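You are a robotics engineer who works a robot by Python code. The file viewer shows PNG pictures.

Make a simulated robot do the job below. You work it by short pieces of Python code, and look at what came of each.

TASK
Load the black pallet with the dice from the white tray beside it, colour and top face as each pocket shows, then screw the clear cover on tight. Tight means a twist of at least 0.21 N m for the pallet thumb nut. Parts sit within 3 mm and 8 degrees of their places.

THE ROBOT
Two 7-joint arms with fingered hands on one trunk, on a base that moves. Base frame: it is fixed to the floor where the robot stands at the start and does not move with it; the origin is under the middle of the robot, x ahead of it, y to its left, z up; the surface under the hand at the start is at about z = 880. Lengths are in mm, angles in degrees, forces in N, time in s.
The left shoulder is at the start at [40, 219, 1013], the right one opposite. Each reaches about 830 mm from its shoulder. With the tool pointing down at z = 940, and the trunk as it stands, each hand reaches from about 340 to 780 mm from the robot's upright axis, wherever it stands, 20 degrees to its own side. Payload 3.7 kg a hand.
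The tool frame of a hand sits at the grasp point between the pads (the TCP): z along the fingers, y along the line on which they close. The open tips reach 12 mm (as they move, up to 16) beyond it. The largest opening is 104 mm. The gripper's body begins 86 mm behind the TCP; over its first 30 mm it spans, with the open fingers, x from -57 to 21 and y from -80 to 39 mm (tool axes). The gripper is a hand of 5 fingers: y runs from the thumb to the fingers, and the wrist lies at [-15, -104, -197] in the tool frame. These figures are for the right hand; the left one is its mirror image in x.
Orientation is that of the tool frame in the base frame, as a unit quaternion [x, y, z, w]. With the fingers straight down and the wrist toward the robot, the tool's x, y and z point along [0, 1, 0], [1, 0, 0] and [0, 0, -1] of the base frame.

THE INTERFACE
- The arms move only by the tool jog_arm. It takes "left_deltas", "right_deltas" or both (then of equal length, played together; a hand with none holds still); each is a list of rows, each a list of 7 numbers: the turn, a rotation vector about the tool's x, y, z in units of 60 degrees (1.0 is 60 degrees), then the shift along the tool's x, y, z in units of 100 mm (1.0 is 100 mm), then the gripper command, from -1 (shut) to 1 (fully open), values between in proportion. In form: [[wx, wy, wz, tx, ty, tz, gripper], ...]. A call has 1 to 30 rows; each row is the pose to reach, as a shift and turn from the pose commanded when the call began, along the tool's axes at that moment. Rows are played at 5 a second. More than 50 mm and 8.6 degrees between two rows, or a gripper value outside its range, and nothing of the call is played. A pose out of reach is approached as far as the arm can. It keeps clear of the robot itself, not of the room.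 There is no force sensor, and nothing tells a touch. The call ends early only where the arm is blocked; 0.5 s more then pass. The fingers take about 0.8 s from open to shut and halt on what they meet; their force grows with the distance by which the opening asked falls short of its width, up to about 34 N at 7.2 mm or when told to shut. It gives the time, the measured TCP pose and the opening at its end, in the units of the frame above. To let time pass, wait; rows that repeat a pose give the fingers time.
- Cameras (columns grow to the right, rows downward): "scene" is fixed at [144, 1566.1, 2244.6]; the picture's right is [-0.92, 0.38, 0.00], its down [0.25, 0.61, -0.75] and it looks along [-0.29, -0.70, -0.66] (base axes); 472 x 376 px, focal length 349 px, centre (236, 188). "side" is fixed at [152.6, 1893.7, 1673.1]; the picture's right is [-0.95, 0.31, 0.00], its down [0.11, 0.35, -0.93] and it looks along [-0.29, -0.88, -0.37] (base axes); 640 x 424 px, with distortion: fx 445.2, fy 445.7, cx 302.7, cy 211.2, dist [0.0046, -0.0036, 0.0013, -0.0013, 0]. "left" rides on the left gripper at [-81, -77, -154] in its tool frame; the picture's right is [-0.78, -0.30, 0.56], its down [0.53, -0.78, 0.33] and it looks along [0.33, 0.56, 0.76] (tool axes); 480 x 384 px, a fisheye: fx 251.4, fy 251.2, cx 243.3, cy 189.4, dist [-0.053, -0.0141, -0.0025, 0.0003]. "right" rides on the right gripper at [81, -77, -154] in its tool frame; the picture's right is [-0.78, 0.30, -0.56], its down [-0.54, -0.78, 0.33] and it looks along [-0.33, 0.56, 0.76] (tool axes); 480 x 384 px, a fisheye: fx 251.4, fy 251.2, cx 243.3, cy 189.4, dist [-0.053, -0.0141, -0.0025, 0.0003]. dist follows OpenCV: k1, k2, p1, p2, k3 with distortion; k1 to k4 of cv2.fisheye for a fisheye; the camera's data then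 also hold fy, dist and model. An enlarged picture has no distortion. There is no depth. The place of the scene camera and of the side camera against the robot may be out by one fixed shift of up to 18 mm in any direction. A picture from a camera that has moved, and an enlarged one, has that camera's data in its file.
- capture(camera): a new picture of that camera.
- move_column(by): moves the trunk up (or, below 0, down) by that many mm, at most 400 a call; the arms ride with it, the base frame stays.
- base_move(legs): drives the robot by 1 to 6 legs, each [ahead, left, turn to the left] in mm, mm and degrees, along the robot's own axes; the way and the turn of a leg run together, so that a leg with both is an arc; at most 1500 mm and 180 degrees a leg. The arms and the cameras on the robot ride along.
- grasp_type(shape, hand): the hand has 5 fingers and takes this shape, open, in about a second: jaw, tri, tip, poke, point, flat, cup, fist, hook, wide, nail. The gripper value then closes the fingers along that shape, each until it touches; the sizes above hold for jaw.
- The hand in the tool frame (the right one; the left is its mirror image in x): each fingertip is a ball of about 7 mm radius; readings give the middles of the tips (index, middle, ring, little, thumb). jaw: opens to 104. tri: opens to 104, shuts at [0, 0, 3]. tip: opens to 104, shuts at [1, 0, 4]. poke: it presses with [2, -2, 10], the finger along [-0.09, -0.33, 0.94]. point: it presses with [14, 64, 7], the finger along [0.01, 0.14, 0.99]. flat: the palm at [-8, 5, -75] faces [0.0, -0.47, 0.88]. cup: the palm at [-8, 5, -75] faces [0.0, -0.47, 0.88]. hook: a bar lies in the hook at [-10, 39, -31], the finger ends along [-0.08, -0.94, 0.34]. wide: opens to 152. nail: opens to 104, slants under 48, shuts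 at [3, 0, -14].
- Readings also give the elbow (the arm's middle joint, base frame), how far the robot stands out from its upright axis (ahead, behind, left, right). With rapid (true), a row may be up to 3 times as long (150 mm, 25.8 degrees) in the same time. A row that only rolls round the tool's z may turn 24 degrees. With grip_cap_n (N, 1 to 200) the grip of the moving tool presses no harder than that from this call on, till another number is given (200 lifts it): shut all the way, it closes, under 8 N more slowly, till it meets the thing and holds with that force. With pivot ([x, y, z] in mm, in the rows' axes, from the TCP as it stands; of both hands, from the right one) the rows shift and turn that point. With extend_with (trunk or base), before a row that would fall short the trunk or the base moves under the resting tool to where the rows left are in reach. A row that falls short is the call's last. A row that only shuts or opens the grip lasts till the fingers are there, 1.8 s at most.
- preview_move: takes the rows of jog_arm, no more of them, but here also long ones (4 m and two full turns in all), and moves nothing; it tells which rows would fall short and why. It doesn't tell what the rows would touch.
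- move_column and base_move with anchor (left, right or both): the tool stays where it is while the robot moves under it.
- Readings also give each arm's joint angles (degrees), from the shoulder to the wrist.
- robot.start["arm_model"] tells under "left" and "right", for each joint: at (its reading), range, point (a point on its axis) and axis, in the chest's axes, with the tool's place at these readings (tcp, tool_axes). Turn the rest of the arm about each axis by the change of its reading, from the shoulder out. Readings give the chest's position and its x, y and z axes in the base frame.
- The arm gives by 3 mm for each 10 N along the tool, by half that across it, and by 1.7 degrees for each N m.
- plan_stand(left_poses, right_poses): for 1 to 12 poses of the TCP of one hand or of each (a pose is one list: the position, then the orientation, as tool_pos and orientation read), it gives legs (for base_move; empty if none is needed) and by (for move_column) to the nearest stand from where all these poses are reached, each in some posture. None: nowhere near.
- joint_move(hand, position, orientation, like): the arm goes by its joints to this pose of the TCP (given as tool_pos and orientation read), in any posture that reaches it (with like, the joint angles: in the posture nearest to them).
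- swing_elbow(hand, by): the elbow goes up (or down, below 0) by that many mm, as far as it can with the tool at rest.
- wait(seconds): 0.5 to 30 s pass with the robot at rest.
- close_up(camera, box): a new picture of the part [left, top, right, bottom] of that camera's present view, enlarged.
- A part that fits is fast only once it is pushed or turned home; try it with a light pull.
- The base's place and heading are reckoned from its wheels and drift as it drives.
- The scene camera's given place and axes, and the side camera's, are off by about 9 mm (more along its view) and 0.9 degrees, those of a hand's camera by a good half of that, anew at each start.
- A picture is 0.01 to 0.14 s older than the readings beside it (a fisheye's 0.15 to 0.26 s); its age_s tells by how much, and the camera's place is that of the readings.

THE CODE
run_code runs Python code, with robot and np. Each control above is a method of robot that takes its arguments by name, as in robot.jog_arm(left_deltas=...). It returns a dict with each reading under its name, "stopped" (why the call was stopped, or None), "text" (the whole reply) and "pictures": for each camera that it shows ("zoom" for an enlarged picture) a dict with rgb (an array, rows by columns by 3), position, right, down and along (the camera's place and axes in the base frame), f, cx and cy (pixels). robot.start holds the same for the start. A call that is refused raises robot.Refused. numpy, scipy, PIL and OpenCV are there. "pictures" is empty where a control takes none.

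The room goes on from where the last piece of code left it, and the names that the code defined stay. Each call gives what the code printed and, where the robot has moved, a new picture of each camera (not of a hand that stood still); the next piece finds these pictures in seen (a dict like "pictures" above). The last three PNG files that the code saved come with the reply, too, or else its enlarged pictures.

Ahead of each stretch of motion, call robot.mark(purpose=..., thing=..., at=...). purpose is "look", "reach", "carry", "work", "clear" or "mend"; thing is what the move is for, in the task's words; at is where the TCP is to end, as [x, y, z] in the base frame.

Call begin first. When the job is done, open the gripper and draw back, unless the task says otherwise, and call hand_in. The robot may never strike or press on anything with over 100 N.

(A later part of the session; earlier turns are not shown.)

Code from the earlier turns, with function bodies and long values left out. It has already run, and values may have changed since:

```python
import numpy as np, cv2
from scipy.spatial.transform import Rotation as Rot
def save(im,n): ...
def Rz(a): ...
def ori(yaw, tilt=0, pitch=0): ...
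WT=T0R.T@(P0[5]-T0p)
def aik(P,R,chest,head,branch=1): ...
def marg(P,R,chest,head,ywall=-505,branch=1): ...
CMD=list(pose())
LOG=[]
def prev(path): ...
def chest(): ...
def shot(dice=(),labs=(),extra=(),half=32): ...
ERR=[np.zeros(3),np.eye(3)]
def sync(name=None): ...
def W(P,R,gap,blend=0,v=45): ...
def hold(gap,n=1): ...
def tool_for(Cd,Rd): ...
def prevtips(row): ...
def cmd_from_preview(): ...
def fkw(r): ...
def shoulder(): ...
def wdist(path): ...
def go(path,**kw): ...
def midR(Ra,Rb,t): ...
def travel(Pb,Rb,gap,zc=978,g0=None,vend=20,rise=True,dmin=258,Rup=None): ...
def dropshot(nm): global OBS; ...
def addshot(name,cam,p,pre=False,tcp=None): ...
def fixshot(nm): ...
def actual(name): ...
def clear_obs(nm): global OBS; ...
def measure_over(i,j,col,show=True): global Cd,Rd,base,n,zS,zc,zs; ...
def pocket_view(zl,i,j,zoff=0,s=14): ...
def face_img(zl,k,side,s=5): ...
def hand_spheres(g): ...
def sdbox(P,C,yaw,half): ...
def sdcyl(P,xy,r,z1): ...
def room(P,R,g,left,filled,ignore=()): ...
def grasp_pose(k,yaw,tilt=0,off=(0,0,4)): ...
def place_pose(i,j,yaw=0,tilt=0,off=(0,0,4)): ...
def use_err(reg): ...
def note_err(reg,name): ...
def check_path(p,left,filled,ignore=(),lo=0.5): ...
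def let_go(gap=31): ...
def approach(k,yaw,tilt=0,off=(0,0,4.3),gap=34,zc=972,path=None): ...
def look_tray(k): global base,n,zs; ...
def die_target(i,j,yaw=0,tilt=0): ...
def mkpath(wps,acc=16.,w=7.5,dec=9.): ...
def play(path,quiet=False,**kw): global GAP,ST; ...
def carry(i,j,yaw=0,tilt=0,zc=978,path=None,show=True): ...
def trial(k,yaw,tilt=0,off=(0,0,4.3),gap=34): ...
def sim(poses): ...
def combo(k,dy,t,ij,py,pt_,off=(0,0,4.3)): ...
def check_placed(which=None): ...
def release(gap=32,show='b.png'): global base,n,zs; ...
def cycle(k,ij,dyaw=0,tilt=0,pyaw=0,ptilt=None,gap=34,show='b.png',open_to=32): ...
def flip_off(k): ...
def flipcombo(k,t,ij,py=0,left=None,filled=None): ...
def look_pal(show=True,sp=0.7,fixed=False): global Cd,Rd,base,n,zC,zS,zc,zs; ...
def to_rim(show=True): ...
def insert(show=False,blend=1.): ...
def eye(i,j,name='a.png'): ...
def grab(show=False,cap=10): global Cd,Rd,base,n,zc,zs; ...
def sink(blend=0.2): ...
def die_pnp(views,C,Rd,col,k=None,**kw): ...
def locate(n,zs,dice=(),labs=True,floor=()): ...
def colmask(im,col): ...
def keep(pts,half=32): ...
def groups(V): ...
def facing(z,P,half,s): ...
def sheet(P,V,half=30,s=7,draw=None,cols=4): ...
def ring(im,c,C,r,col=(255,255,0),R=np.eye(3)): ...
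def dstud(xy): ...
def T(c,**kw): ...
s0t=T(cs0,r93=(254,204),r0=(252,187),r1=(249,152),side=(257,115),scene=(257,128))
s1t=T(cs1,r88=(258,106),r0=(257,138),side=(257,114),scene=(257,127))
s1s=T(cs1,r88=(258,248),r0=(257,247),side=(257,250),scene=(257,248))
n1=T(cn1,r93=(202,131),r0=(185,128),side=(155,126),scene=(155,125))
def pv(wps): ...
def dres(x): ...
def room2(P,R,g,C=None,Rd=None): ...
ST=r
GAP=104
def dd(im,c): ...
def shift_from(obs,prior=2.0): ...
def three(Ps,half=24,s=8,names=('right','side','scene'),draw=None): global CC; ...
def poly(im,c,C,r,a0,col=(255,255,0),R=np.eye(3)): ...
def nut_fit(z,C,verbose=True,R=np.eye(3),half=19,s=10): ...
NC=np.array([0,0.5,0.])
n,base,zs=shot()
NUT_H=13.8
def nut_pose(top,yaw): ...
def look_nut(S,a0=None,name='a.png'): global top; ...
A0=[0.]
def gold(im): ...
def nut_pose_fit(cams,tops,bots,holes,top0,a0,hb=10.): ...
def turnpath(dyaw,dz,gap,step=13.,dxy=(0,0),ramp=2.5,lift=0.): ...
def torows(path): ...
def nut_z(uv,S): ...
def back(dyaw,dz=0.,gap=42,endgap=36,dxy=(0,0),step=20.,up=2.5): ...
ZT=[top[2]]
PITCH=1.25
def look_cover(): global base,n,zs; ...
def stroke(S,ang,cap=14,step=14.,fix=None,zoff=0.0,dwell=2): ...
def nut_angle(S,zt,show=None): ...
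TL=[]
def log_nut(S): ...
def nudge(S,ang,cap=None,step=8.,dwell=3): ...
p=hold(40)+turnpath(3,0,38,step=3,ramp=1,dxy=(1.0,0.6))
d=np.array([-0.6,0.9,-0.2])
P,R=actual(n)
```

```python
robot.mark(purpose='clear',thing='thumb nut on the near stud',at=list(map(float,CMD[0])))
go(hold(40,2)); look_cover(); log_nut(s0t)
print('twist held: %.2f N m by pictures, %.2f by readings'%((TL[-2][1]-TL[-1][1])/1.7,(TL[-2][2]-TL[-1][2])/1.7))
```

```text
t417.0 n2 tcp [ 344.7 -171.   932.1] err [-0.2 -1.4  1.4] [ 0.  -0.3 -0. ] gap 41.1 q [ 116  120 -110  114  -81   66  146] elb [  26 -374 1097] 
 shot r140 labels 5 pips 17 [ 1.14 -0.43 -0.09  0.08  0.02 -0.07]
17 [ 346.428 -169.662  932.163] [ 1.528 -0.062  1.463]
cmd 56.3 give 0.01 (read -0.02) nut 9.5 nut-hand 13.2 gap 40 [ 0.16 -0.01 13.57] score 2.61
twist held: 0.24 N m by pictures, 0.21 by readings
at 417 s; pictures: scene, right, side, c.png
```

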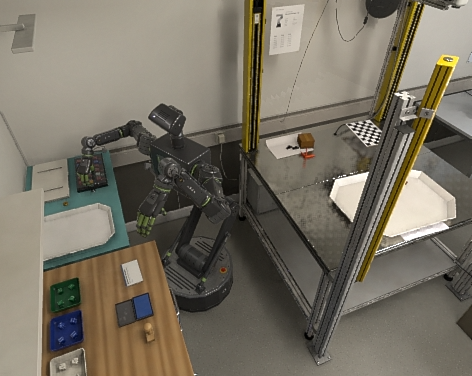

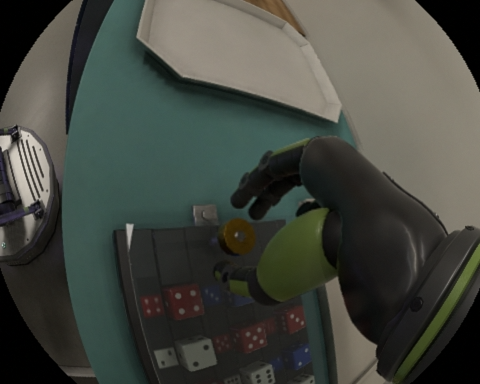

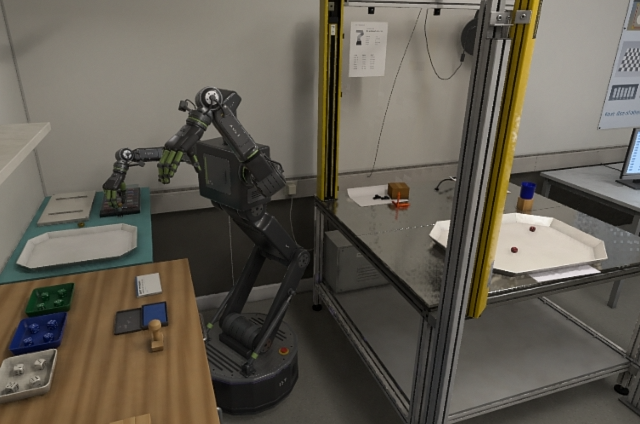

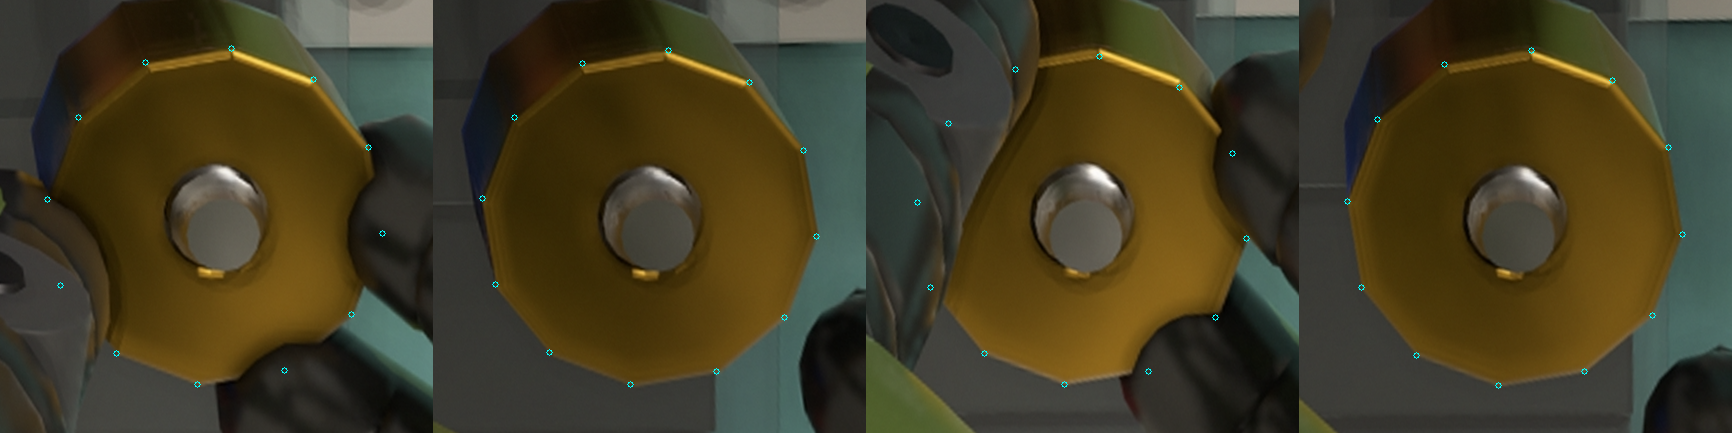

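```python
def rollpath(pts,dyaw,gap,g0=None,u0=0.,u1=1.,v=30,step=19.,vend=9):
    """through the points (commanded), rolling by dyaw between the path fractions u0 and u1"""
    g0=GAP if g0 is None else g0
    q=mkpath([(np.array(P,float),CMD[1],gap,b,1.) for P,b in pts],acc=1,dec=1); X=np.array([CMD[0]]+[x[0] for x in q]); s=np.r_[0,np.cumsum(np.linalg.norm(np.diff(X,axis=0),axis=1))]
    ss=np.linspace(0,s[-1],3000); X=np.array([np.interp(ss,s,X[:,k]) for k in range(3)]).T; u=np.clip((ss/s[-1]-u0)/(u1-u0),0,1); Y=dyaw*(0.35*u+0.65*u*u*(3-2*u)) if dyaw else 0*u
    ds=np.maximum(np.diff(ss),np.abs(np.diff(Y))*v/step)+1e-9; vv=np.full(len(ss),float(v)); vv[0]=4; vv[-1]=1.5; vv[ss>s[-1]-15]=np.minimum(vv[ss>s[-1]-15],vend)
    for i in range(len(ds)): vv[i+1]=min(vv[i+1],np.sqrt(vv[i]**2+2*12*ds[i]))
    for i in range(len(ds)-1,-1,-1): vv[i]=min(vv[i],np.sqrt(vv[i+1]**2+2*8*ds[i]))
    t=np.r_[0,np.cumsum(2*ds/(vv[1:]+vv[:-1]))]; N=int(np.ceil(t[-1])); tt=np.linspace(0,t[-1],N+1)[1:]
    return [(np.array([np.interp(a,t,X[:,k]) for k in range(3)]),Rz(np.interp(a,t,Y))@CMD[1],g0 if gap==0 else g0+(gap-g0)*a/t[-1]) for a in tt]
RN=ori(-15.8); GN=np.r_[n1[:2],895.2]-RN@NC; ERR[0]=np.array([0.8,0.,0.6])
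print(Rot.from_matrix(Rz(287.9)@CMD[1]@RN.T).as_rotvec(degrees=True))
p=rollpath([(np.r_[CMD[0][:2],965],22),(np.r_[GN[:2]-ERR[0][:2],965],30),(GN+[0,0,17]-ERR[0],0)],287.9,40,u0=0.05,u1=0.93)
print(len(p),prev(p).split('\n')[0],wdist(p).min())
for x in p: print(np.round(x[0]),round(np.degrees(np.arctan2(x[1][1,1],x[1][0,1]))),np.round(x[0]+x[1]@WT),np.round(x[0]+x[1]@[81,-77,-154]))
```

```text
[ 0.  0. -0.]
20 every row is in reach 366.841347807739
[ 345. -170.  940.] 56 [ 299. -265. 1138.] [ 235. -189. 1094.]
[ 349. -167.  959.] 67 [ 323. -269. 1156.] [ 245. -207. 1113.]
[ 363. -158.  965.] 86 [ 371. -263. 1162.] [ 277. -229. 1119.]
[ 376. -150.  965.] 105 [ 416. -248. 1162.] [ 317. -245. 1119.]
[ 386. -144.  965.] 123 [ 456. -223. 1162.] [ 361. -252. 1119.]
[ 397. -137.  965.] 142 [ 488. -190. 1162.] [ 407. -248. 1119.]
[ 406. -131.  965.] 160 [ 510. -152. 1162.] [ 452. -233. 1119.]
[ 415. -125.  965.] 179 [ 520. -112. 1162.] [ 491. -208. 1119.]
[ 424. -120.  965.] -162 [ 519.  -74. 1162.] [ 522. -173. 1119.]
[ 433. -114.  965.] -144 [ 509.  -40. 1162.] [ 543. -134. 1119.]
[ 442. -108.  965.] -125 [ 490.  -14. 1162.] [ 553.  -92. 1119.]
[ 452. -102.  965.] -106 [ 467.    2. 1162.] [ 551.  -51. 1119.]
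[462. -96. 965.] -88 [ 443.    8. 1162.] [ 540.  -16. 1119.]
[472. -90. 965.] -69 [ 421.    3. 1162.] [ 520.   11. 1119.]
[484. -82. 963.] -50 [ 406.  -11. 1160.] [ 497.   29. 1117.]
[494. -76. 952.] -33 [ 398.  -32. 1150.] [ 474.   34. 1106.]
[497. -74. 938.] -21 [ 394.  -51. 1135.] [ 454.   29. 1092.]
[497. -74. 926.] -16 [ 392.  -60. 1123.] [ 445.   25. 1080.]
[497. -74. 917.] -16 [ 392.  -60. 1114.] [ 445.   25. 1071.]
[497. -74. 912.] -16 [ 392.  -60. 1109.] [ 445.   25. 1066.]
at 417 s; pictures: scene, side
```

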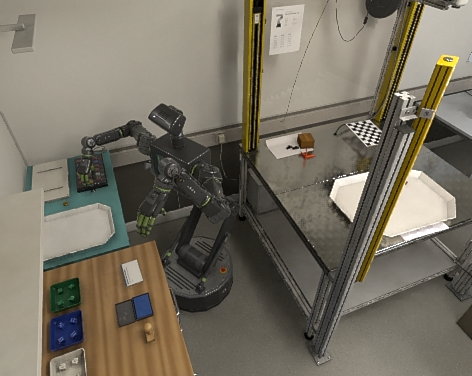

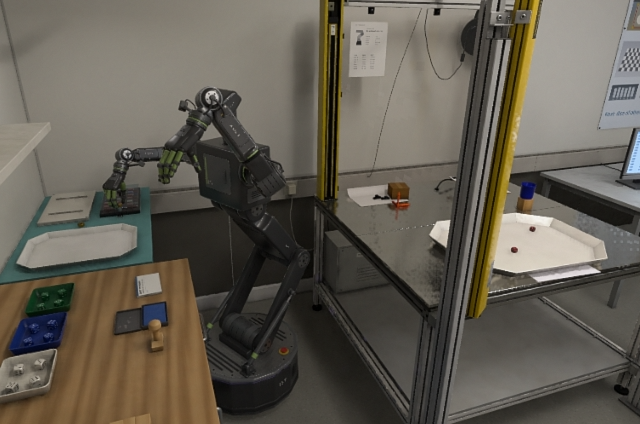

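```python
robot.mark(purpose='reach',thing='second thumb nut',at=list(map(float,GN)))
try: go(p+p[-1:]*2)
except robot.Refused as e: print('refused',e); raise
n,base,zs=shot()
save(three([n1,np.r_[s0t[:2],935.0]],half=24,s=9,draw=lambda im,c,P:poly(im,c,P,13.9,14.2) if P is n1 else ring(im,c,P,2.9)),'a.png')
```

```text
refused row 2 steps farther than a row can; nothing moved
Traceback (most recent call last):
  File "code148", line 2, in <module>
    try: go(p+p[-1:]*2)
         ~~^^^^^^^^^^^^
  File "code26", line 8, in go
    return play(path,**kw)
  File "code42", line 17, in play
    r=robot.jog_arm(right_deltas=torows(part),**kw); ST=r
Refused: row 2 steps farther than a row can; nothing moved
at 417 s; pictures: scene, side
```

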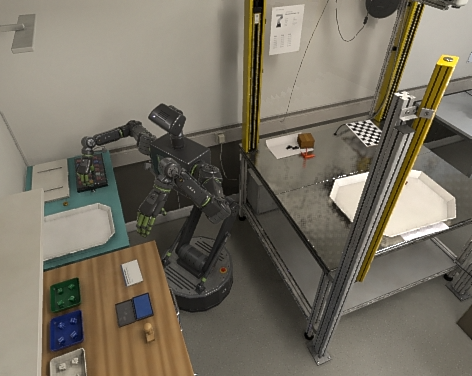

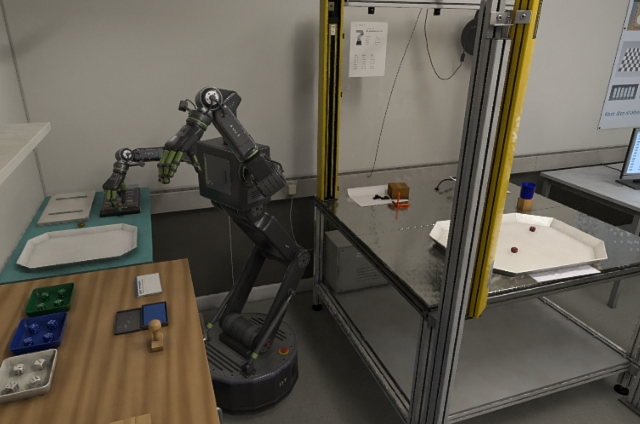

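```python
for yw,dy in ((-135.8,167.9),(-105.8,197.9),(-165.8,137.9)):
    RN=ori(yw); GN=np.r_[n1[:2],895.2]-RN@NC
    p=rollpath([(np.r_[CMD[0][:2],962],22),(np.r_[GN[:2]-ERR[0][:2],962],30),(GN+[0,0,17]-ERR[0],0)],dy,40,u0=0.03,u1=0.95,step=7.8,v=25)
    print(yw,len(p),prev(p+[(GN,RN,40)]).split('\n')[0][:160],marg(GN,RN,chest(),30), Rot.from_matrix(p[-1][1]@RN.T).magnitude().round(3))
```

```text
Traceback (most recent call last):
  File "code149", line 4, in <module>
    print(yw,len(p),prev(p+[(GN,RN,40)]).split('\n')[0][:160],marg(GN,RN,chest(),30), Rot.from_matrix(p[-1][1]@RN.T).magnitude().round(3))
                                                                                      ^^^^^^^^^^^^^^^^^^^^^^^^^^^^^^^^^^^^^^^^^^^^^^^^
AttributeError: 'float' object has no attribute 'round'
at 417 s; pictures: scene, side
```

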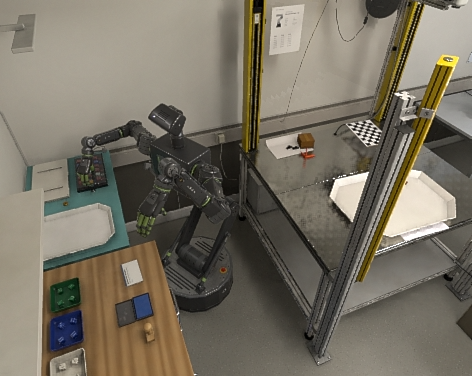

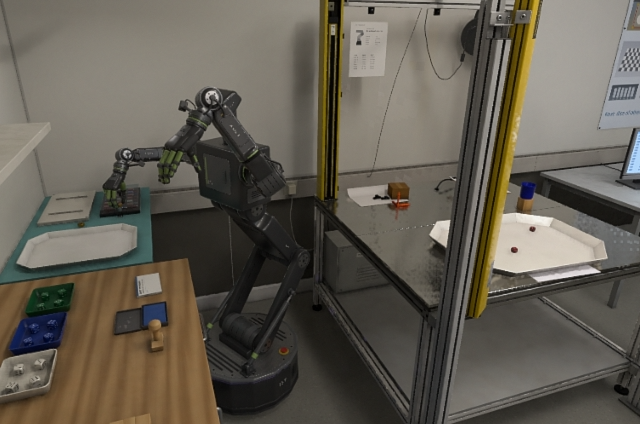

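```python
for yw,dy in ((-135.8,167.9),(-105.8,197.9),(-165.8,137.9)):
    RN=ori(yw); GN=np.r_[n1[:2],895.2]-RN@NC
    p=rollpath([(np.r_[CMD[0][:2],962],22),(np.r_[GN[:2]-ERR[0][:2],962],30),(GN+[0,0,17]-ERR[0],0)],dy,40,u0=0.03,u1=0.95,step=7.8,v=25)
    print(yw,len(p),prev(p+[(GN,RN,40)]).split('\n')[0][:160],marg(GN,RN,chest(),30), Rot.from_matrix(p[-1][1]@RN.T).magnitude())
for yaw in (0,-10,-15,-20,-60,-100,-140,-175,-190):
    r=aik(np.r_[s1t[:2],933],ori(yaw),chest(),30); Q,m,E,Wr=r; ok=(E[:,1]<-150); i=np.argmin(np.abs(E[:,2]-1150)+1000*~ok); print(yaw,Q[i].round(),m[i].round(),E[i].round(),Wr.round(),m[ok&(E[:,2]>1020)].max().round(),(np.r_[s1t[:2],933]+ori(yaw)@[81,-77,-154]).round())
```

```text
-135.8 26 every row is in reach 22.344641102034814 1.1719740807600918e-16
-105.8 29 every row is in reach 17.69633520740785 6.591694670633993e-16
-165.8 22 every row is in reach 3.2118196143868545 3.575937739361433e-16
0 [ 87.  51.  96.  80. 127.  93.  78.] 22.0 [ 281. -198. 1153.] [ 244. -488. 1130.] 44.0 [ 271. -392. 1087.]
-10 [ 87.  48.  96.  85. 128.  88.  85.] 27.0 [ 288. -181. 1153.] [ 243. -470. 1130.] 47.0 [ 287. -380. 1087.]
-15 [ 87.  46.  96.  87. 129.  85.  89.] 30.0 [ 292. -172. 1153.] [ 243. -461. 1130.] 50.0 [ 295. -375. 1087.]
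-20 [ 87.  44.  96.  89. 129.  83.  92.] 32.0 [ 295. -163. 1153.] [ 245. -452. 1130.] 49.0 [ 304. -371. 1087.]
-60 [  93.  124.  -97.   96. -127.   70. -110.] 23.0 [  -9. -384. 1154.] [ 283. -390. 1130.] 42.0 [ 380. -366. 1087.]
-100 [  95.  112.  -99.   87. -127.   96.  -75.] 19.0 [  59. -376. 1153.] [ 352. -368. 1130.] 34.0 [ 441. -412. 1087.]
-140 [ 105.   98. -108.   64. -117.  112.  -49.] 3.0 [ 129. -353. 1152.] [ 419. -395. 1130.] 35.0 [ 459. -486. 1087.]
-175 [ 85.  55.  97.  31.  56. 104. -64.] 11.0 [ 271. -219. 1149.] [ 451. -449. 1130.] 19.0 [ 432. -547. 1087.]
Traceback (most recent call last):
  File "code150", line 6, in <module>
    r=aik(np.r_[s1t[:2],933],ori(yaw),chest(),30); Q,m,E,Wr=r; ok=(E[:,1]<-150); i=np.argmin(np.abs(E[:,2]-1150)+1000*~ok); print(yaw,Q[i].round(),m[i].round(),E[i].round(),Wr.round(),m[ok&(E[:,2]>1020)].max().round(),(np.r_[s1t[:2],933]+ori(yaw)@[81,-77,-154]).round())
                                                   ^^^^^^^^
TypeError: cannot unpack non-iterable NoneType object
at 417 s; pictures: scene, side
```

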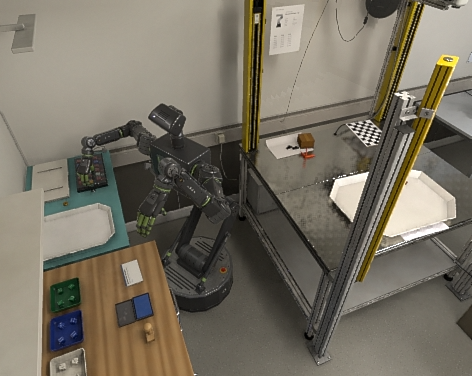

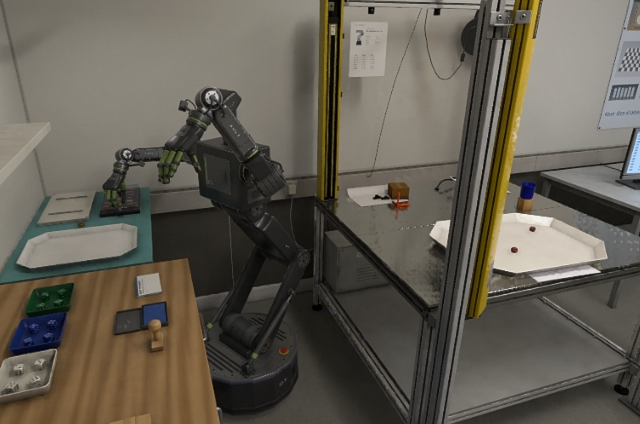

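```python
RN=ori(-135.8); GN=np.r_[n1[:2],895.2]-RN@NC; ERR[0]=np.array([0.,0.8,0.6])
p=rollpath([(np.r_[CMD[0][:2],962],22),(np.r_[GN[:2]-ERR[0][:2],962],30),(GN+[0,0,17]-ERR[0],0)],167.9,40,u0=0.03,u1=0.95,step=7.8,v=25)
robot.mark(purpose='reach',thing='second thumb nut',at=list(map(float,GN)))
go(p+p[-1:]*2); look_cover()
save(three([n1,np.r_[s0t[:2],935.0]],half=24,s=9,draw=lambda im,c,P:poly(im,c,P,13.9,14.2) if P is n1 else ring(im,c,P,2.9)),'a.png')
```

```text
t422.8 n28 tcp [499.2 -74.3 912.1] err [0.7 0.5 0.5] [-0.   0.3 -0.1] gap 41.1 q [ 100   40 -132   47  -69  107  -16] elb [ 305 -110 1195] 
 shot r141 labels 4 pips 13 [-1.5   1.67  0.36 -0.01 -0.03 -0.  ]
13 [497.873 -71.555 911.765] [-0.668  3.198  0.165]
at 423 s; pictures: scene, right, side, a.png
```

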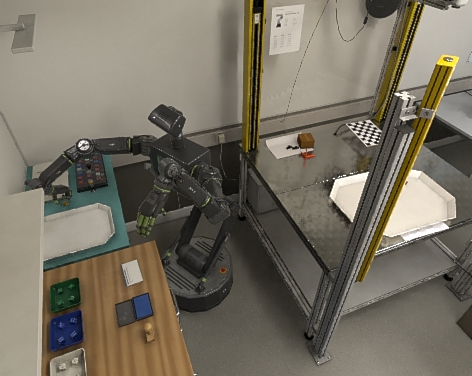

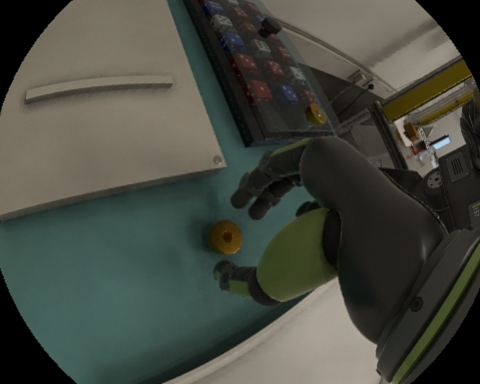

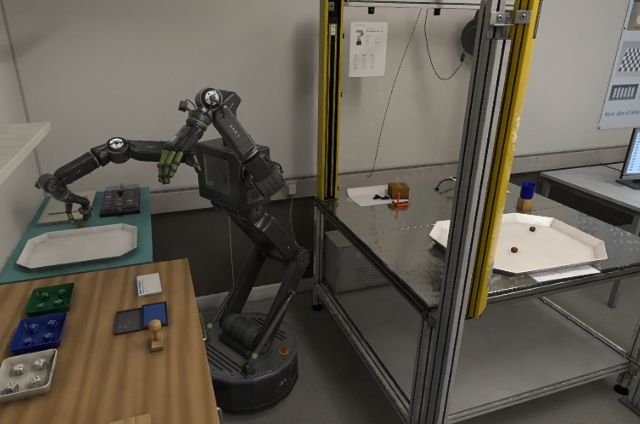

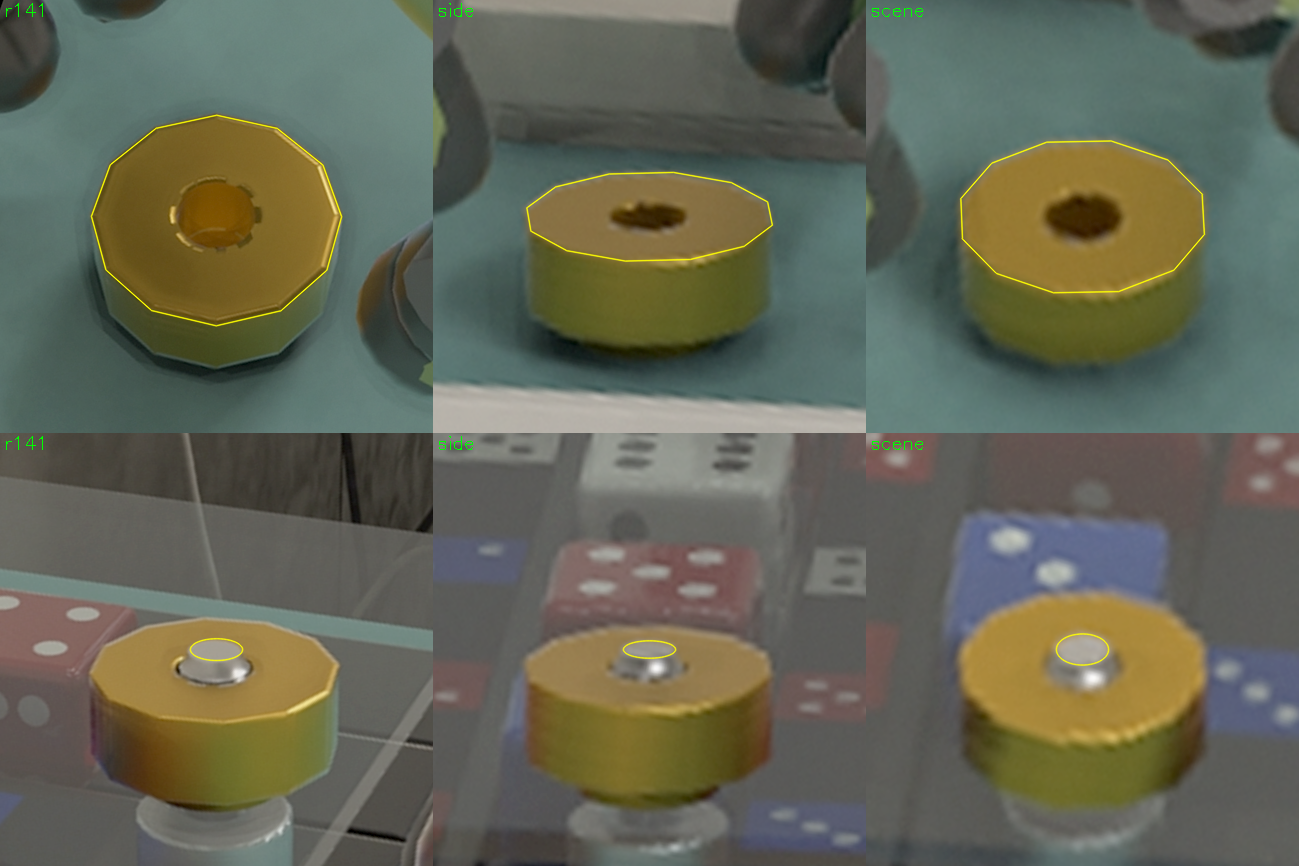

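```python
sync(n); ERR[1]=np.eye(3); ERR[0]=np.array([-0.5,2.8,0.3])
p=mkpath([W(GN+[0,0,8],RN,38,2,7),W(GN,RN,38,0,5)]); go(p+[(p[-1][0],p[-1][1],0)],grip_cap_n=14); print(ST['right_fingertips'])
look_cover()
save(three([n1,s0t],half=24,s=9,draw=lambda im,c,P:poly(im,c,P,13.9,14.2) if P is n1 else ring(im,c,P,2.9)),'a.png')
```

```text
t425.3 n5 tcp [499.7 -77.7 894.8] err [ 0.7 -0.9 -0.1] [-0.   0.3 -0.1] gap 22.8 q [  98   40 -131   45  -69  106  -17] elb [ 306 -109 1185] 
[[9.1, 14.7, 3.9], [-8.6, 16.6, 3.4], [-24.5, -6.8, -55.6], [-36.1, -9.2, -61.4], [-0.2, -19.8, 4.0]]
 shot r142 labels 1 pips 4 [-1.34  1.42 -0.44  0.05 -0.03 -0.22]
4 [499.522 -75.379 895.096] [0.481 1.373 0.196]
at 425 s; pictures: scene, right, side, a.png
```

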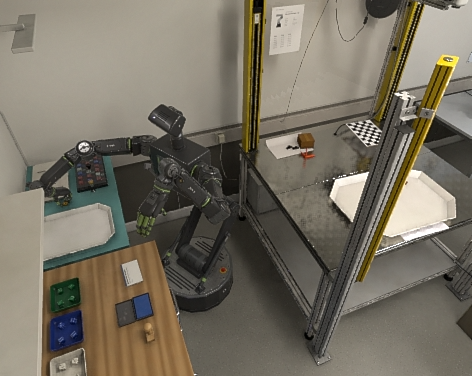

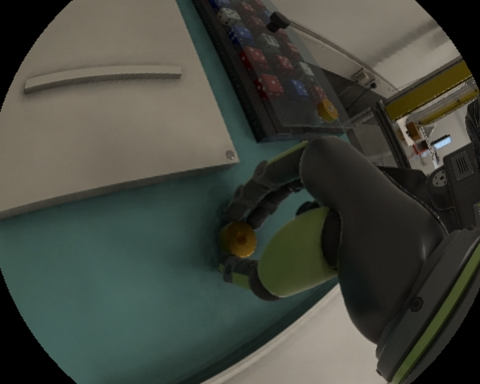

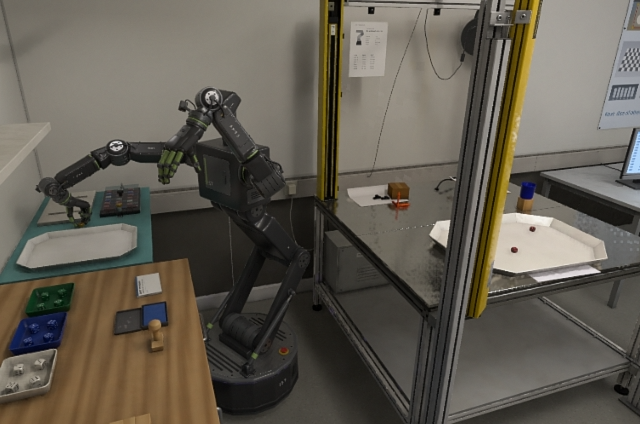

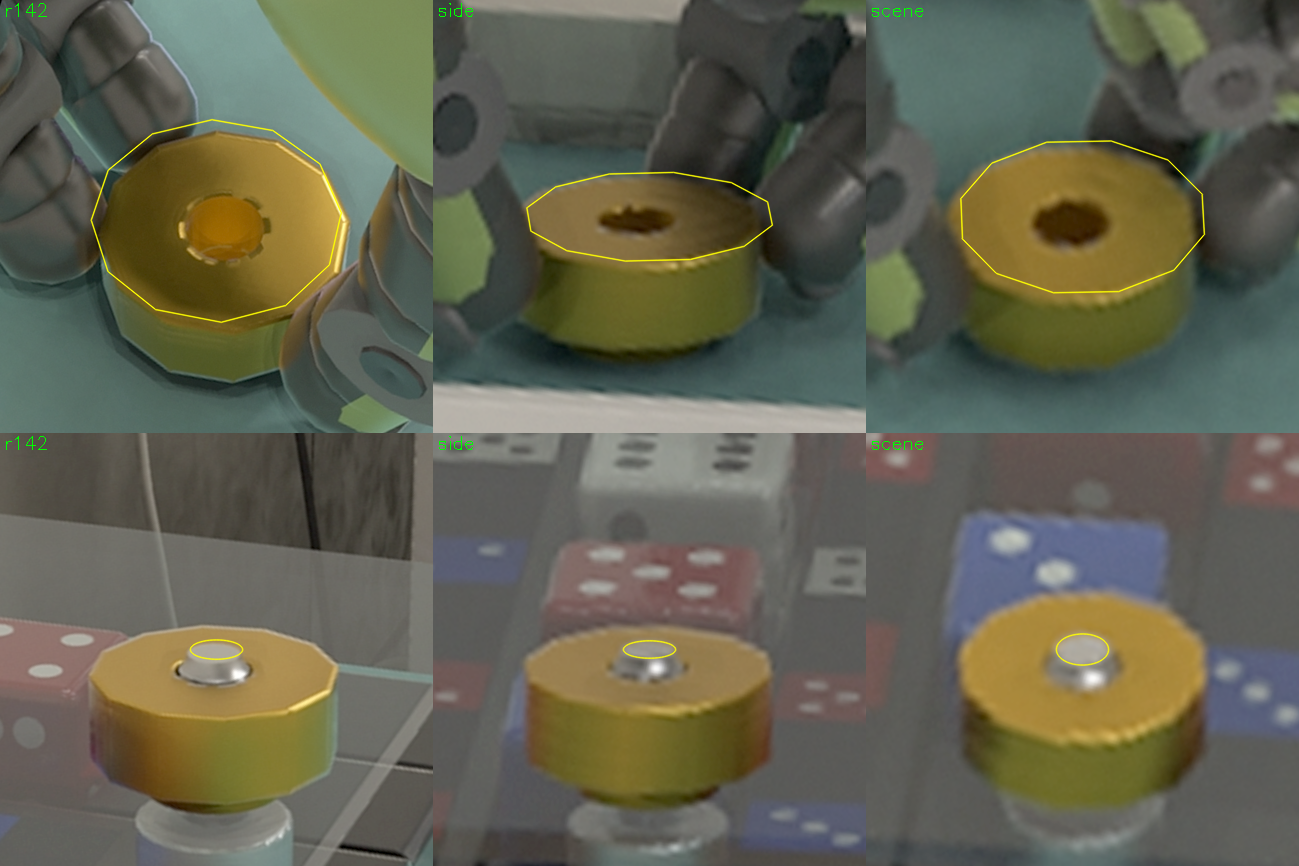

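```python
top=T(CC[0],**{n:(225,228),'side':(204,220),'scene':(206,223)}); P,R=actual(n); NH=R.T@(top-P); print(NH)
ERR[0]=np.array([0.8,0.2,0.6]); ERR[1]=np.eye(3)
for yw in (-10,-14,-18,-22,-26):
    Pt,Rt=nut_pose(s1t+[0,0,3+NUT_H],yw); Pc=Pt-ERR[0]
    p=rollpath([(np.r_[CMD[0][:2],970],40),(np.r_[Pc[:2],970],14),(Pc,0)],yw+135.8,0,u0=0.04,u1=0.95,step=7.8,v=35)
    t=prev(p+[(Pc-[0,0,21],Rt,0)]).split('\n')[0]; print(yw,len(p),t[:170])
    if 'every row' in t: break
YW1=yw-2
Pt,Rt=nut_pose(s1t+[0,0,3+NUT_H],YW1); Pc=Pt-ERR[0]
p=rollpath([(np.r_[CMD[0][:2],970],40),(np.r_[Pc[:2],970],14),(Pc,0)],YW1+135.8,0,u0=0.04,u1=0.95,step=7.8,v=35)
print([np.round(x[0]).astype(int).tolist() for x in p])
```

```text
[499.38 -73.45 895.42] [0.14 0.18 0.2 ]
[-1.487 -1.23  -0.322]
-10 23 right hand would fall short: row 20, 21, 22, 23, 24 (row 20: joint 7 at its end (1 is at the shoulder); short by 19.0 mm and 3.0 degrees; another posture of the arm reach
-14 22 right hand would fall short: row 19, 20, 21, 22, 23 (row 19: joint 7 at its end (1 is at the shoulder); short by 5.0 mm and 1.0 degrees; another posture of the arm reache
-18 22 every row is in reach
[[499, -77, 904], [499, -77, 925], [497, -82, 955], [487, -110, 970], [476, -138, 970], [466, -163, 970], [458, -186, 970], [449, -208, 970], [441, -229, 970], [434, -250, 970], [426, -270, 970], [418, -292, 970], [409, -313, 970], [401, -336, 970], [391, -361, 970], [381, -389, 970], [369, -419, 970], [360, -444, 970], [353, -462, 970], [350, -471, 964], [349, -473, 956], [349, -473, 951]]
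at 425 s; pictures: scene, side
```

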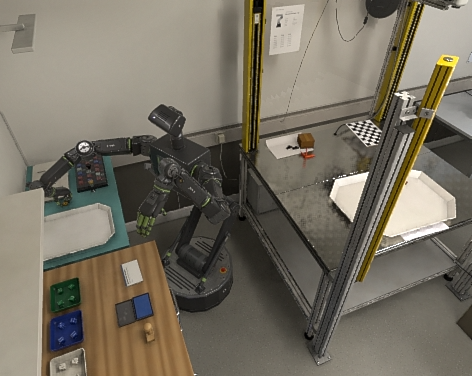

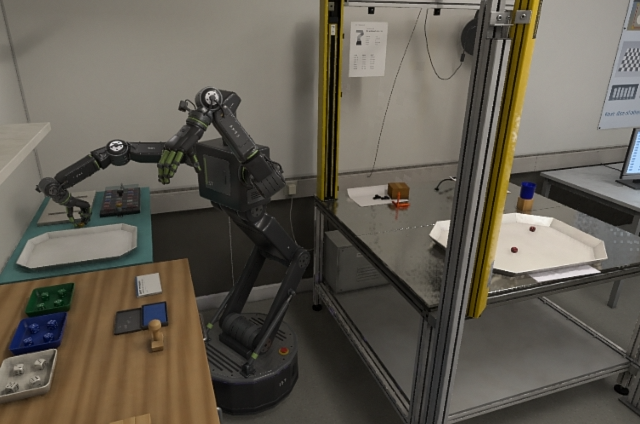

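```python
robot.mark(purpose='carry',thing='second thumb nut onto the far stud',at=list(map(float,Pt-[0,0,14])))
go(p+p[-1:]*3); A0[0]=0; look_nut(s1t)
```

```text
t431.0 n25 tcp [ 349.3 -472.7  952.5] err [ 0.2 -0.2  1.6] [ 0.1 -0.1 -0. ] gap 20.2 q [ 116  130  -94   90 -112   68 -172] elb [ -25 -370 1078] 
 shot r143 labels 13 pips 47 [-1.92  0.67  0.83  0.09  0.13 -0.26]
47 [ 348.866 -473.131  952.752] [-0.263 -0.599  1.891]
top by hand [ 347.2  -474.11  953.08] [-1.06 -0.8  18.09] yaw -19.96 cmd -20.00 diff 0.04 rot [-0.1   0.02  0.04] [[9.0, 14.0, 2.9], [-8.6, 16.6, 3.4], [-24.8, -5.4, -65.0], [-37.2, -6.1, -69.9], [-0.9, -17.4, 2.5]]
at 431 s; pictures: scene, right, side, a.png
```

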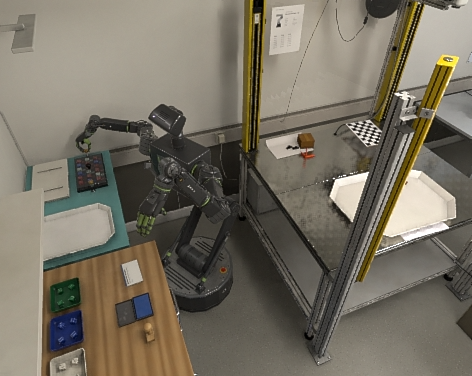

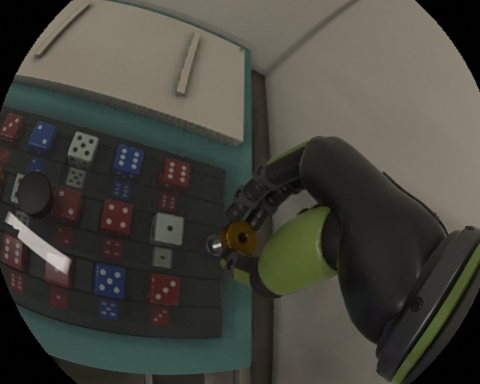

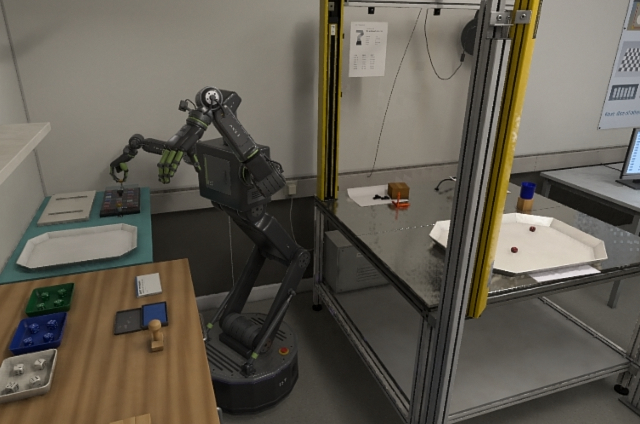

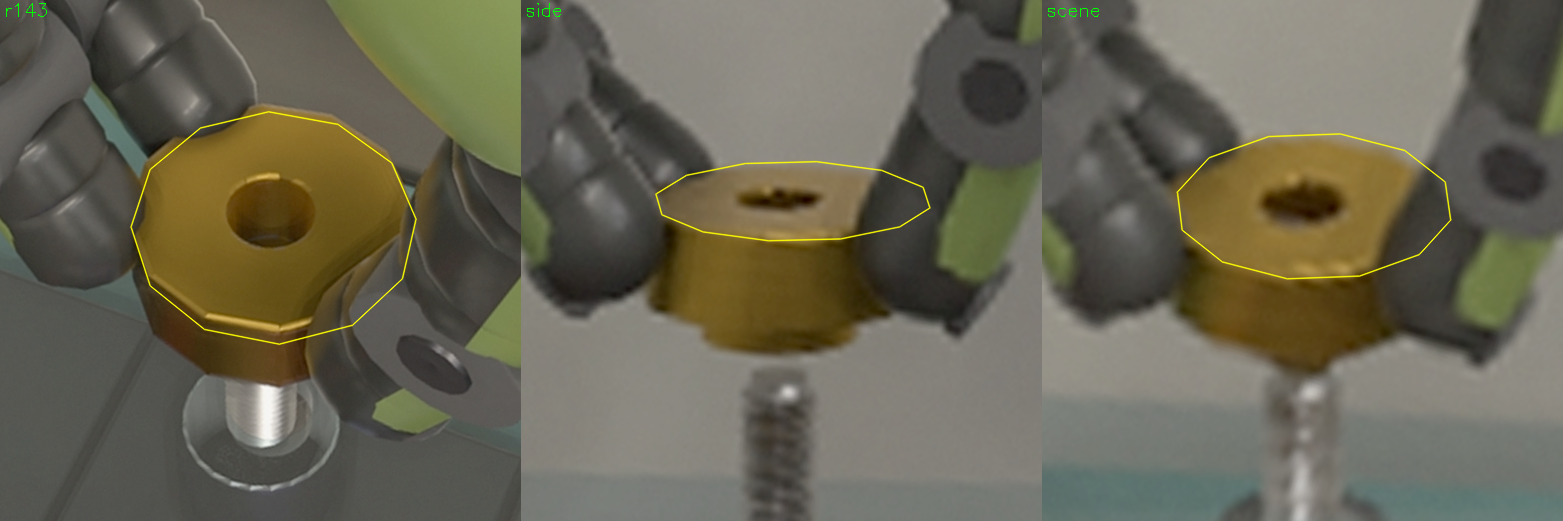

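```python
top=T(CC[0],**{n:(270,210),'side':(258,198),'scene':(259,201)})
Cn,Rn=nut_pose_fit(CC[0],[(262,103),(333,115),(388,156),(281,331),(208,318),(151,271),(146,158)],[(281,386),(211,376),(157,333)],{n:(270,210),'side':(258,198),'scene':(259,201)},top,-20)
for dz in (0,14): print((Cn-Rn[:,2]*dz-s1t).round(2))
```

```text
[ 348.54 -475.63  952.75] [0.3  0.23 0.15]
[ 348.12 -475.74  952.67    0.72    0.07    1.59   10.53   13.87] [0.16 0.31 0.4  1.05 1.2  0.53 0.41 0.09] 2.1
[-0.15 -2.43 17.69]
[-0.16 -2.25  3.69]
at 431 s; pictures: none, as the robot has not moved
```

```python
P,R=actual(n); NH=R.T@(Cn+[0.15,0,0]-P); print(NH); A0[0]=1.6
P1=CMD[0]+[0.0,2.2,0]
p=mkpath([(P1-[0,0,1.5],CMD[1],0,0.4,1.6),(P1-[0,0,6.3],CMD[1],0,0,2)]); print(len(p)); go(p+p[-1:]*2)
look_nut(s1t)
```

```text
[-2.654  0.325  0.086]
5
t432.5 n7 tcp [ 349.4 -470.   945.8] err [0.3 0.3 1.2] [ 0.1 -0.1 -0. ] gap 19.5 q [ 116  131  -95   90 -112   68 -172] elb [ -28 -370 1077] 
 shot r144 labels 13 pips 46 [-0.51 -0.01  0.45  0.05 -0.01 -0.08]
46 [ 349.218 -470.655  945.58 ] [ 0.088 -0.322  1.019]
top by hand [ 348.62 -473.26  945.5 ] [ 0.35  0.05 10.52] yaw -19.97 cmd -20.00 diff 0.03 rot [-0.13 -0.    0.03] [[8.3, 13.2, 2.3], [-8.9, 16.9, 2.5], [-24.8, -5.4, -65.0], [-37.1, -4.9, -69.4], [-1.1, -18.8, 3.1]]
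at 433 s; pictures: scene, right, side, a.png
```

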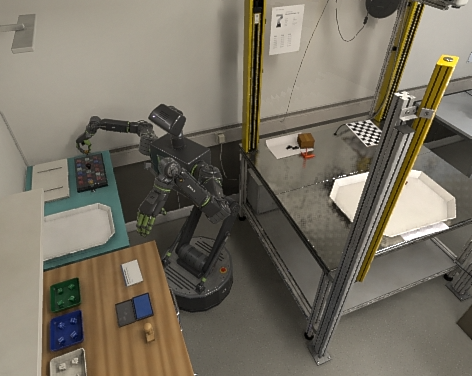

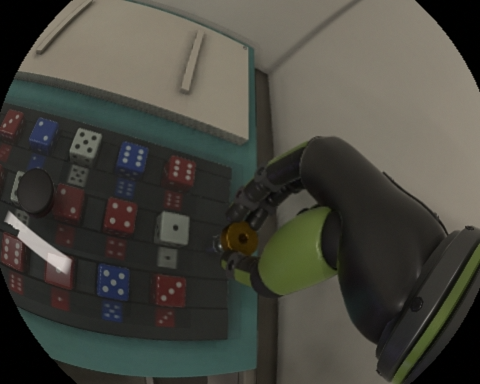

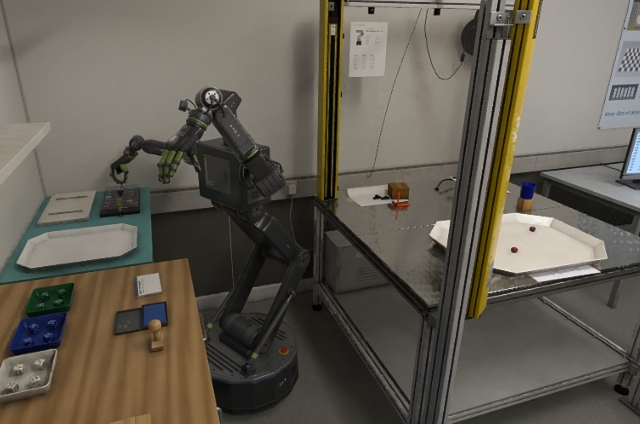

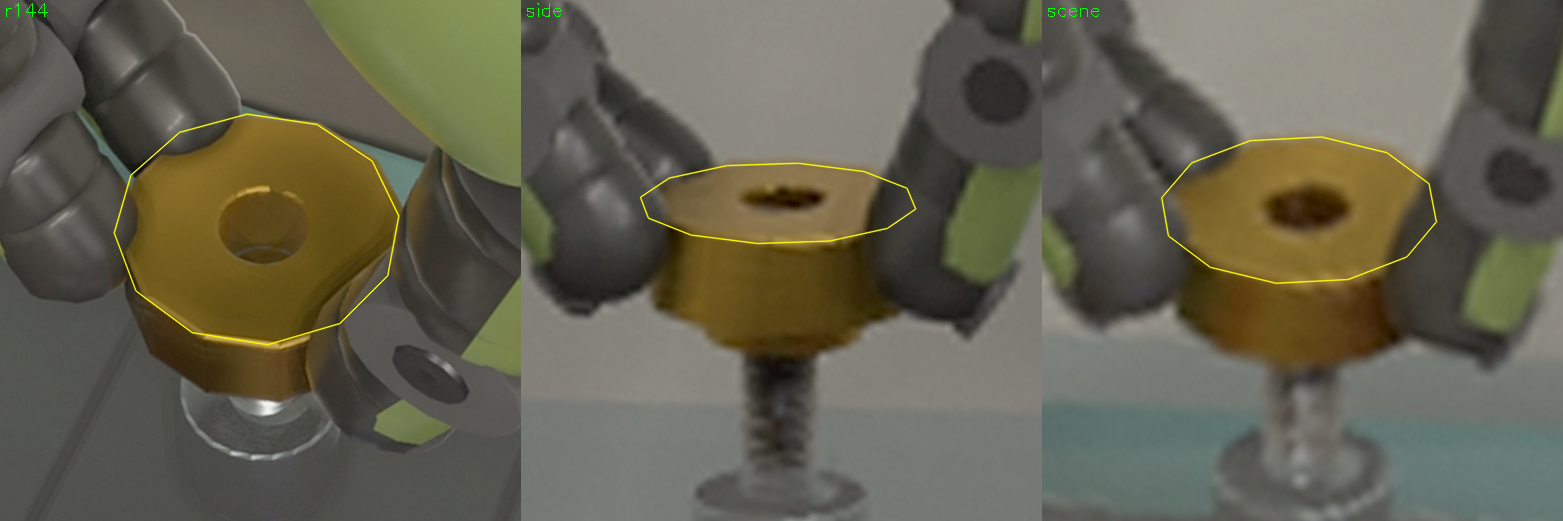

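```python
top=T(CC[0],**{n:(264,225),'side':(262,198),'scene':(265,208)}); print(top-s1t)
P1=CMD[0]+[0.2,0,937.95-top[2]-2.0]
p=mkpath([(P1,CMD[1],0,0,2.2)]); print(len(p)); go(p+p[-1:]*2)
look_nut(s1t)
```

```text
[ 347.9  -473.08  946.01] [0.09 0.22 0.16]
[-0.365  0.225 11.024]
5
t434.0 n7 tcp [ 349.3 -470.6  936.8] err [-0.  -0.3  2.3] [-0.  -0.2 -0. ] gap 19.5 q [ 116  131  -97   90 -112   66 -172] elb [ -31 -370 1076] 
 shot r145 labels 12 pips 43 [-0.11 -0.01 -0.92  0.09  0.04 -0.08]
43 [ 349.686 -470.944  936.8  ] [ 0.356 -0.611  2.296]
top by hand [ 349.09 -473.55  936.72] [ 0.82 -0.24  1.74] yaw -19.97 cmd -20.00 diff 0.03 rot [-0.12 -0.13  0.03] [[8.3, 13.2, 2.3], [-8.9, 16.9, 2.5], [-24.8, -5.4, -65.0], [-37.1, -4.9, -69.4], [-1.1, -18.8, 3.1]]
at 434 s; pictures: scene, right, side, a.png
```

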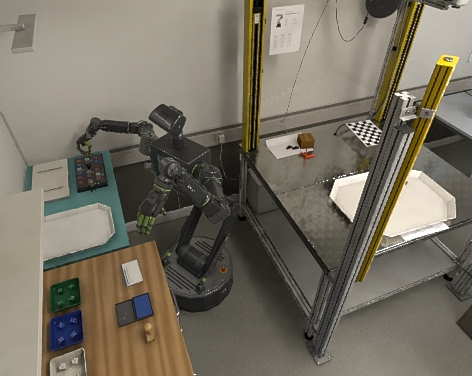

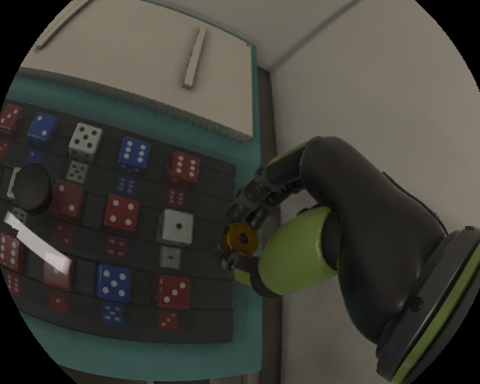

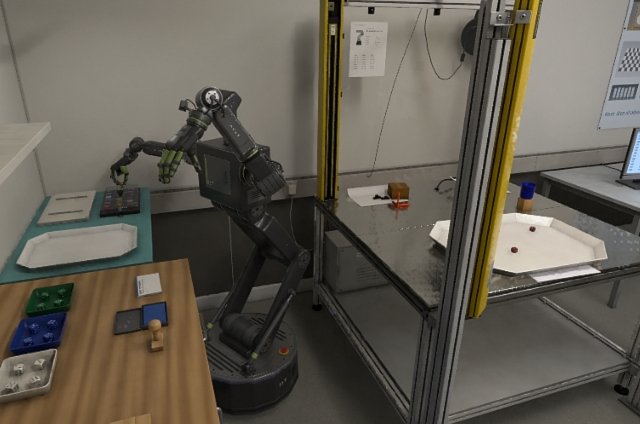

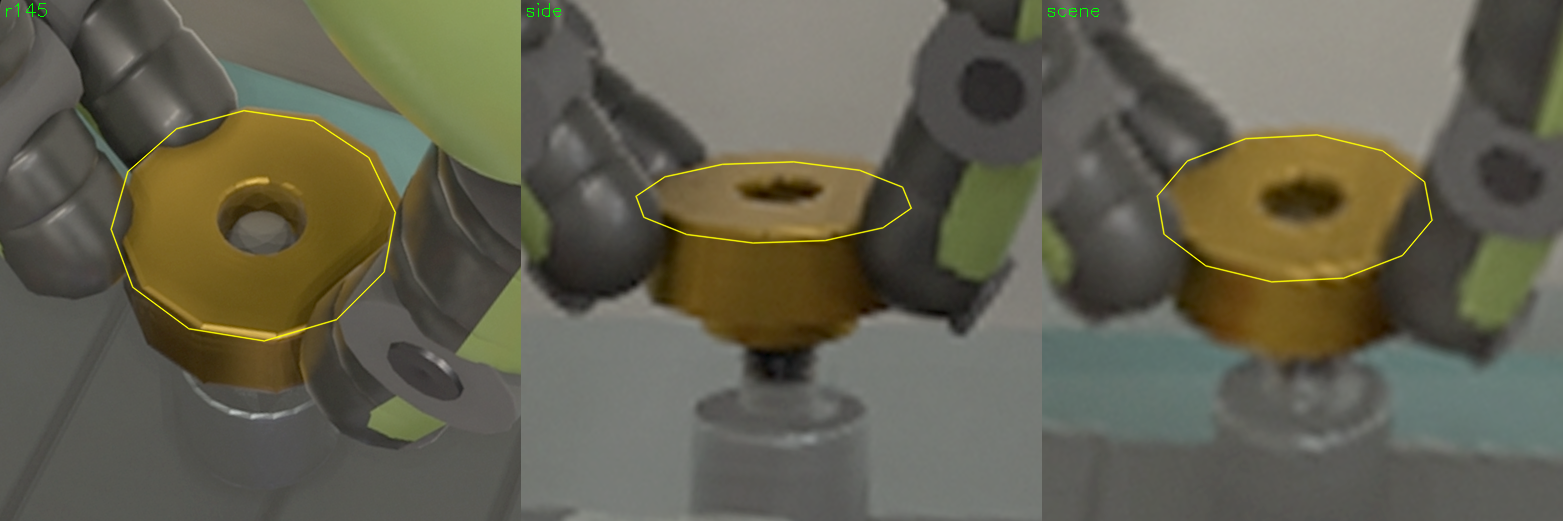

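```python
top=T(CC[0],**{n:(262,215),'side':(258,190),'scene':(260,199)}); P,R=actual(n); NH=R.T@(top-P); print(NH)
S1=np.r_[(s1t[:2]+s1s[:2])/2,935.]; off=np.r_[(P-S1)[:2],0]
def about(ang,step,lift):
    p=turnpath(-ang,-PITCH*ang/360,0,step=step,lift=lift); return [(X+(R_@CMD[1].T)@off-off,R_,g) for X,R_,g in p]
for ang in (160,155,150,145,140):
    t=prev(about(ang,12,0.6)).split('\n')[0]; print(ang,t[:150])
    if 'every row' in t: break
ANG=min(ang,150)
robot.mark(purpose='work',thing='thumb nut on the far stud, turned clockwise',at=list(map(float,np.r_[S1[:2],936.5])))
p=about(ANG,12,0.6)
try: go(p+p[-1:]*2)
except robot.Refused as e: print(e); p=about(ANG,8,0.6); go(p+p[-1:]*2)
ZT[0]=top[2]-PITCH*ANG/360; TURNED=ANG; TL=[]; TIL=[]
look_nut(S1); log_nut(S1)
```

```text
[ 348.4  -473.71  937.86] [0.12 0.18 0.11]
[-3.038 -0.265 -1.062]
160 every row is in reach
t437.6 n17 tcp [ 347.7 -477.6  936.4] err [-0.  -2.3  1.8] [-0.4  0.4 -0.4] gap 20.5 q [ 102   87 -114   36 -100  115  -34] elb [ 185 -321 1165] 
 shot r146 labels 8 pips 26 [ 1.09  3.14 -0.66 -0.1  -0.18  0.32]
26 [ 348.159 -474.573  936.282] [0.427 0.7   1.699]
top by hand [ 347.9  -471.53  937.32] [-0.33  1.68  2.32] yaw -170.00 cmd -170.00 diff 0.00 rot [-0.55  0.17  0.  ] [[7.6, 15.0, 4.4], [-8.9, 16.9, 2.5], [-24.8, -5.4, -65.0], [-37.1, -4.9, -69.4], [0.7, -18.7, 2.9]]
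cmd -170.0 give 0.00 (read -0.43) nut 11.4 nut-hand 1.4 gap 0 [-0.18 -0.34 13.35] score 1.66
at 438 s; pictures: scene, right, side, a.png, c.png
```

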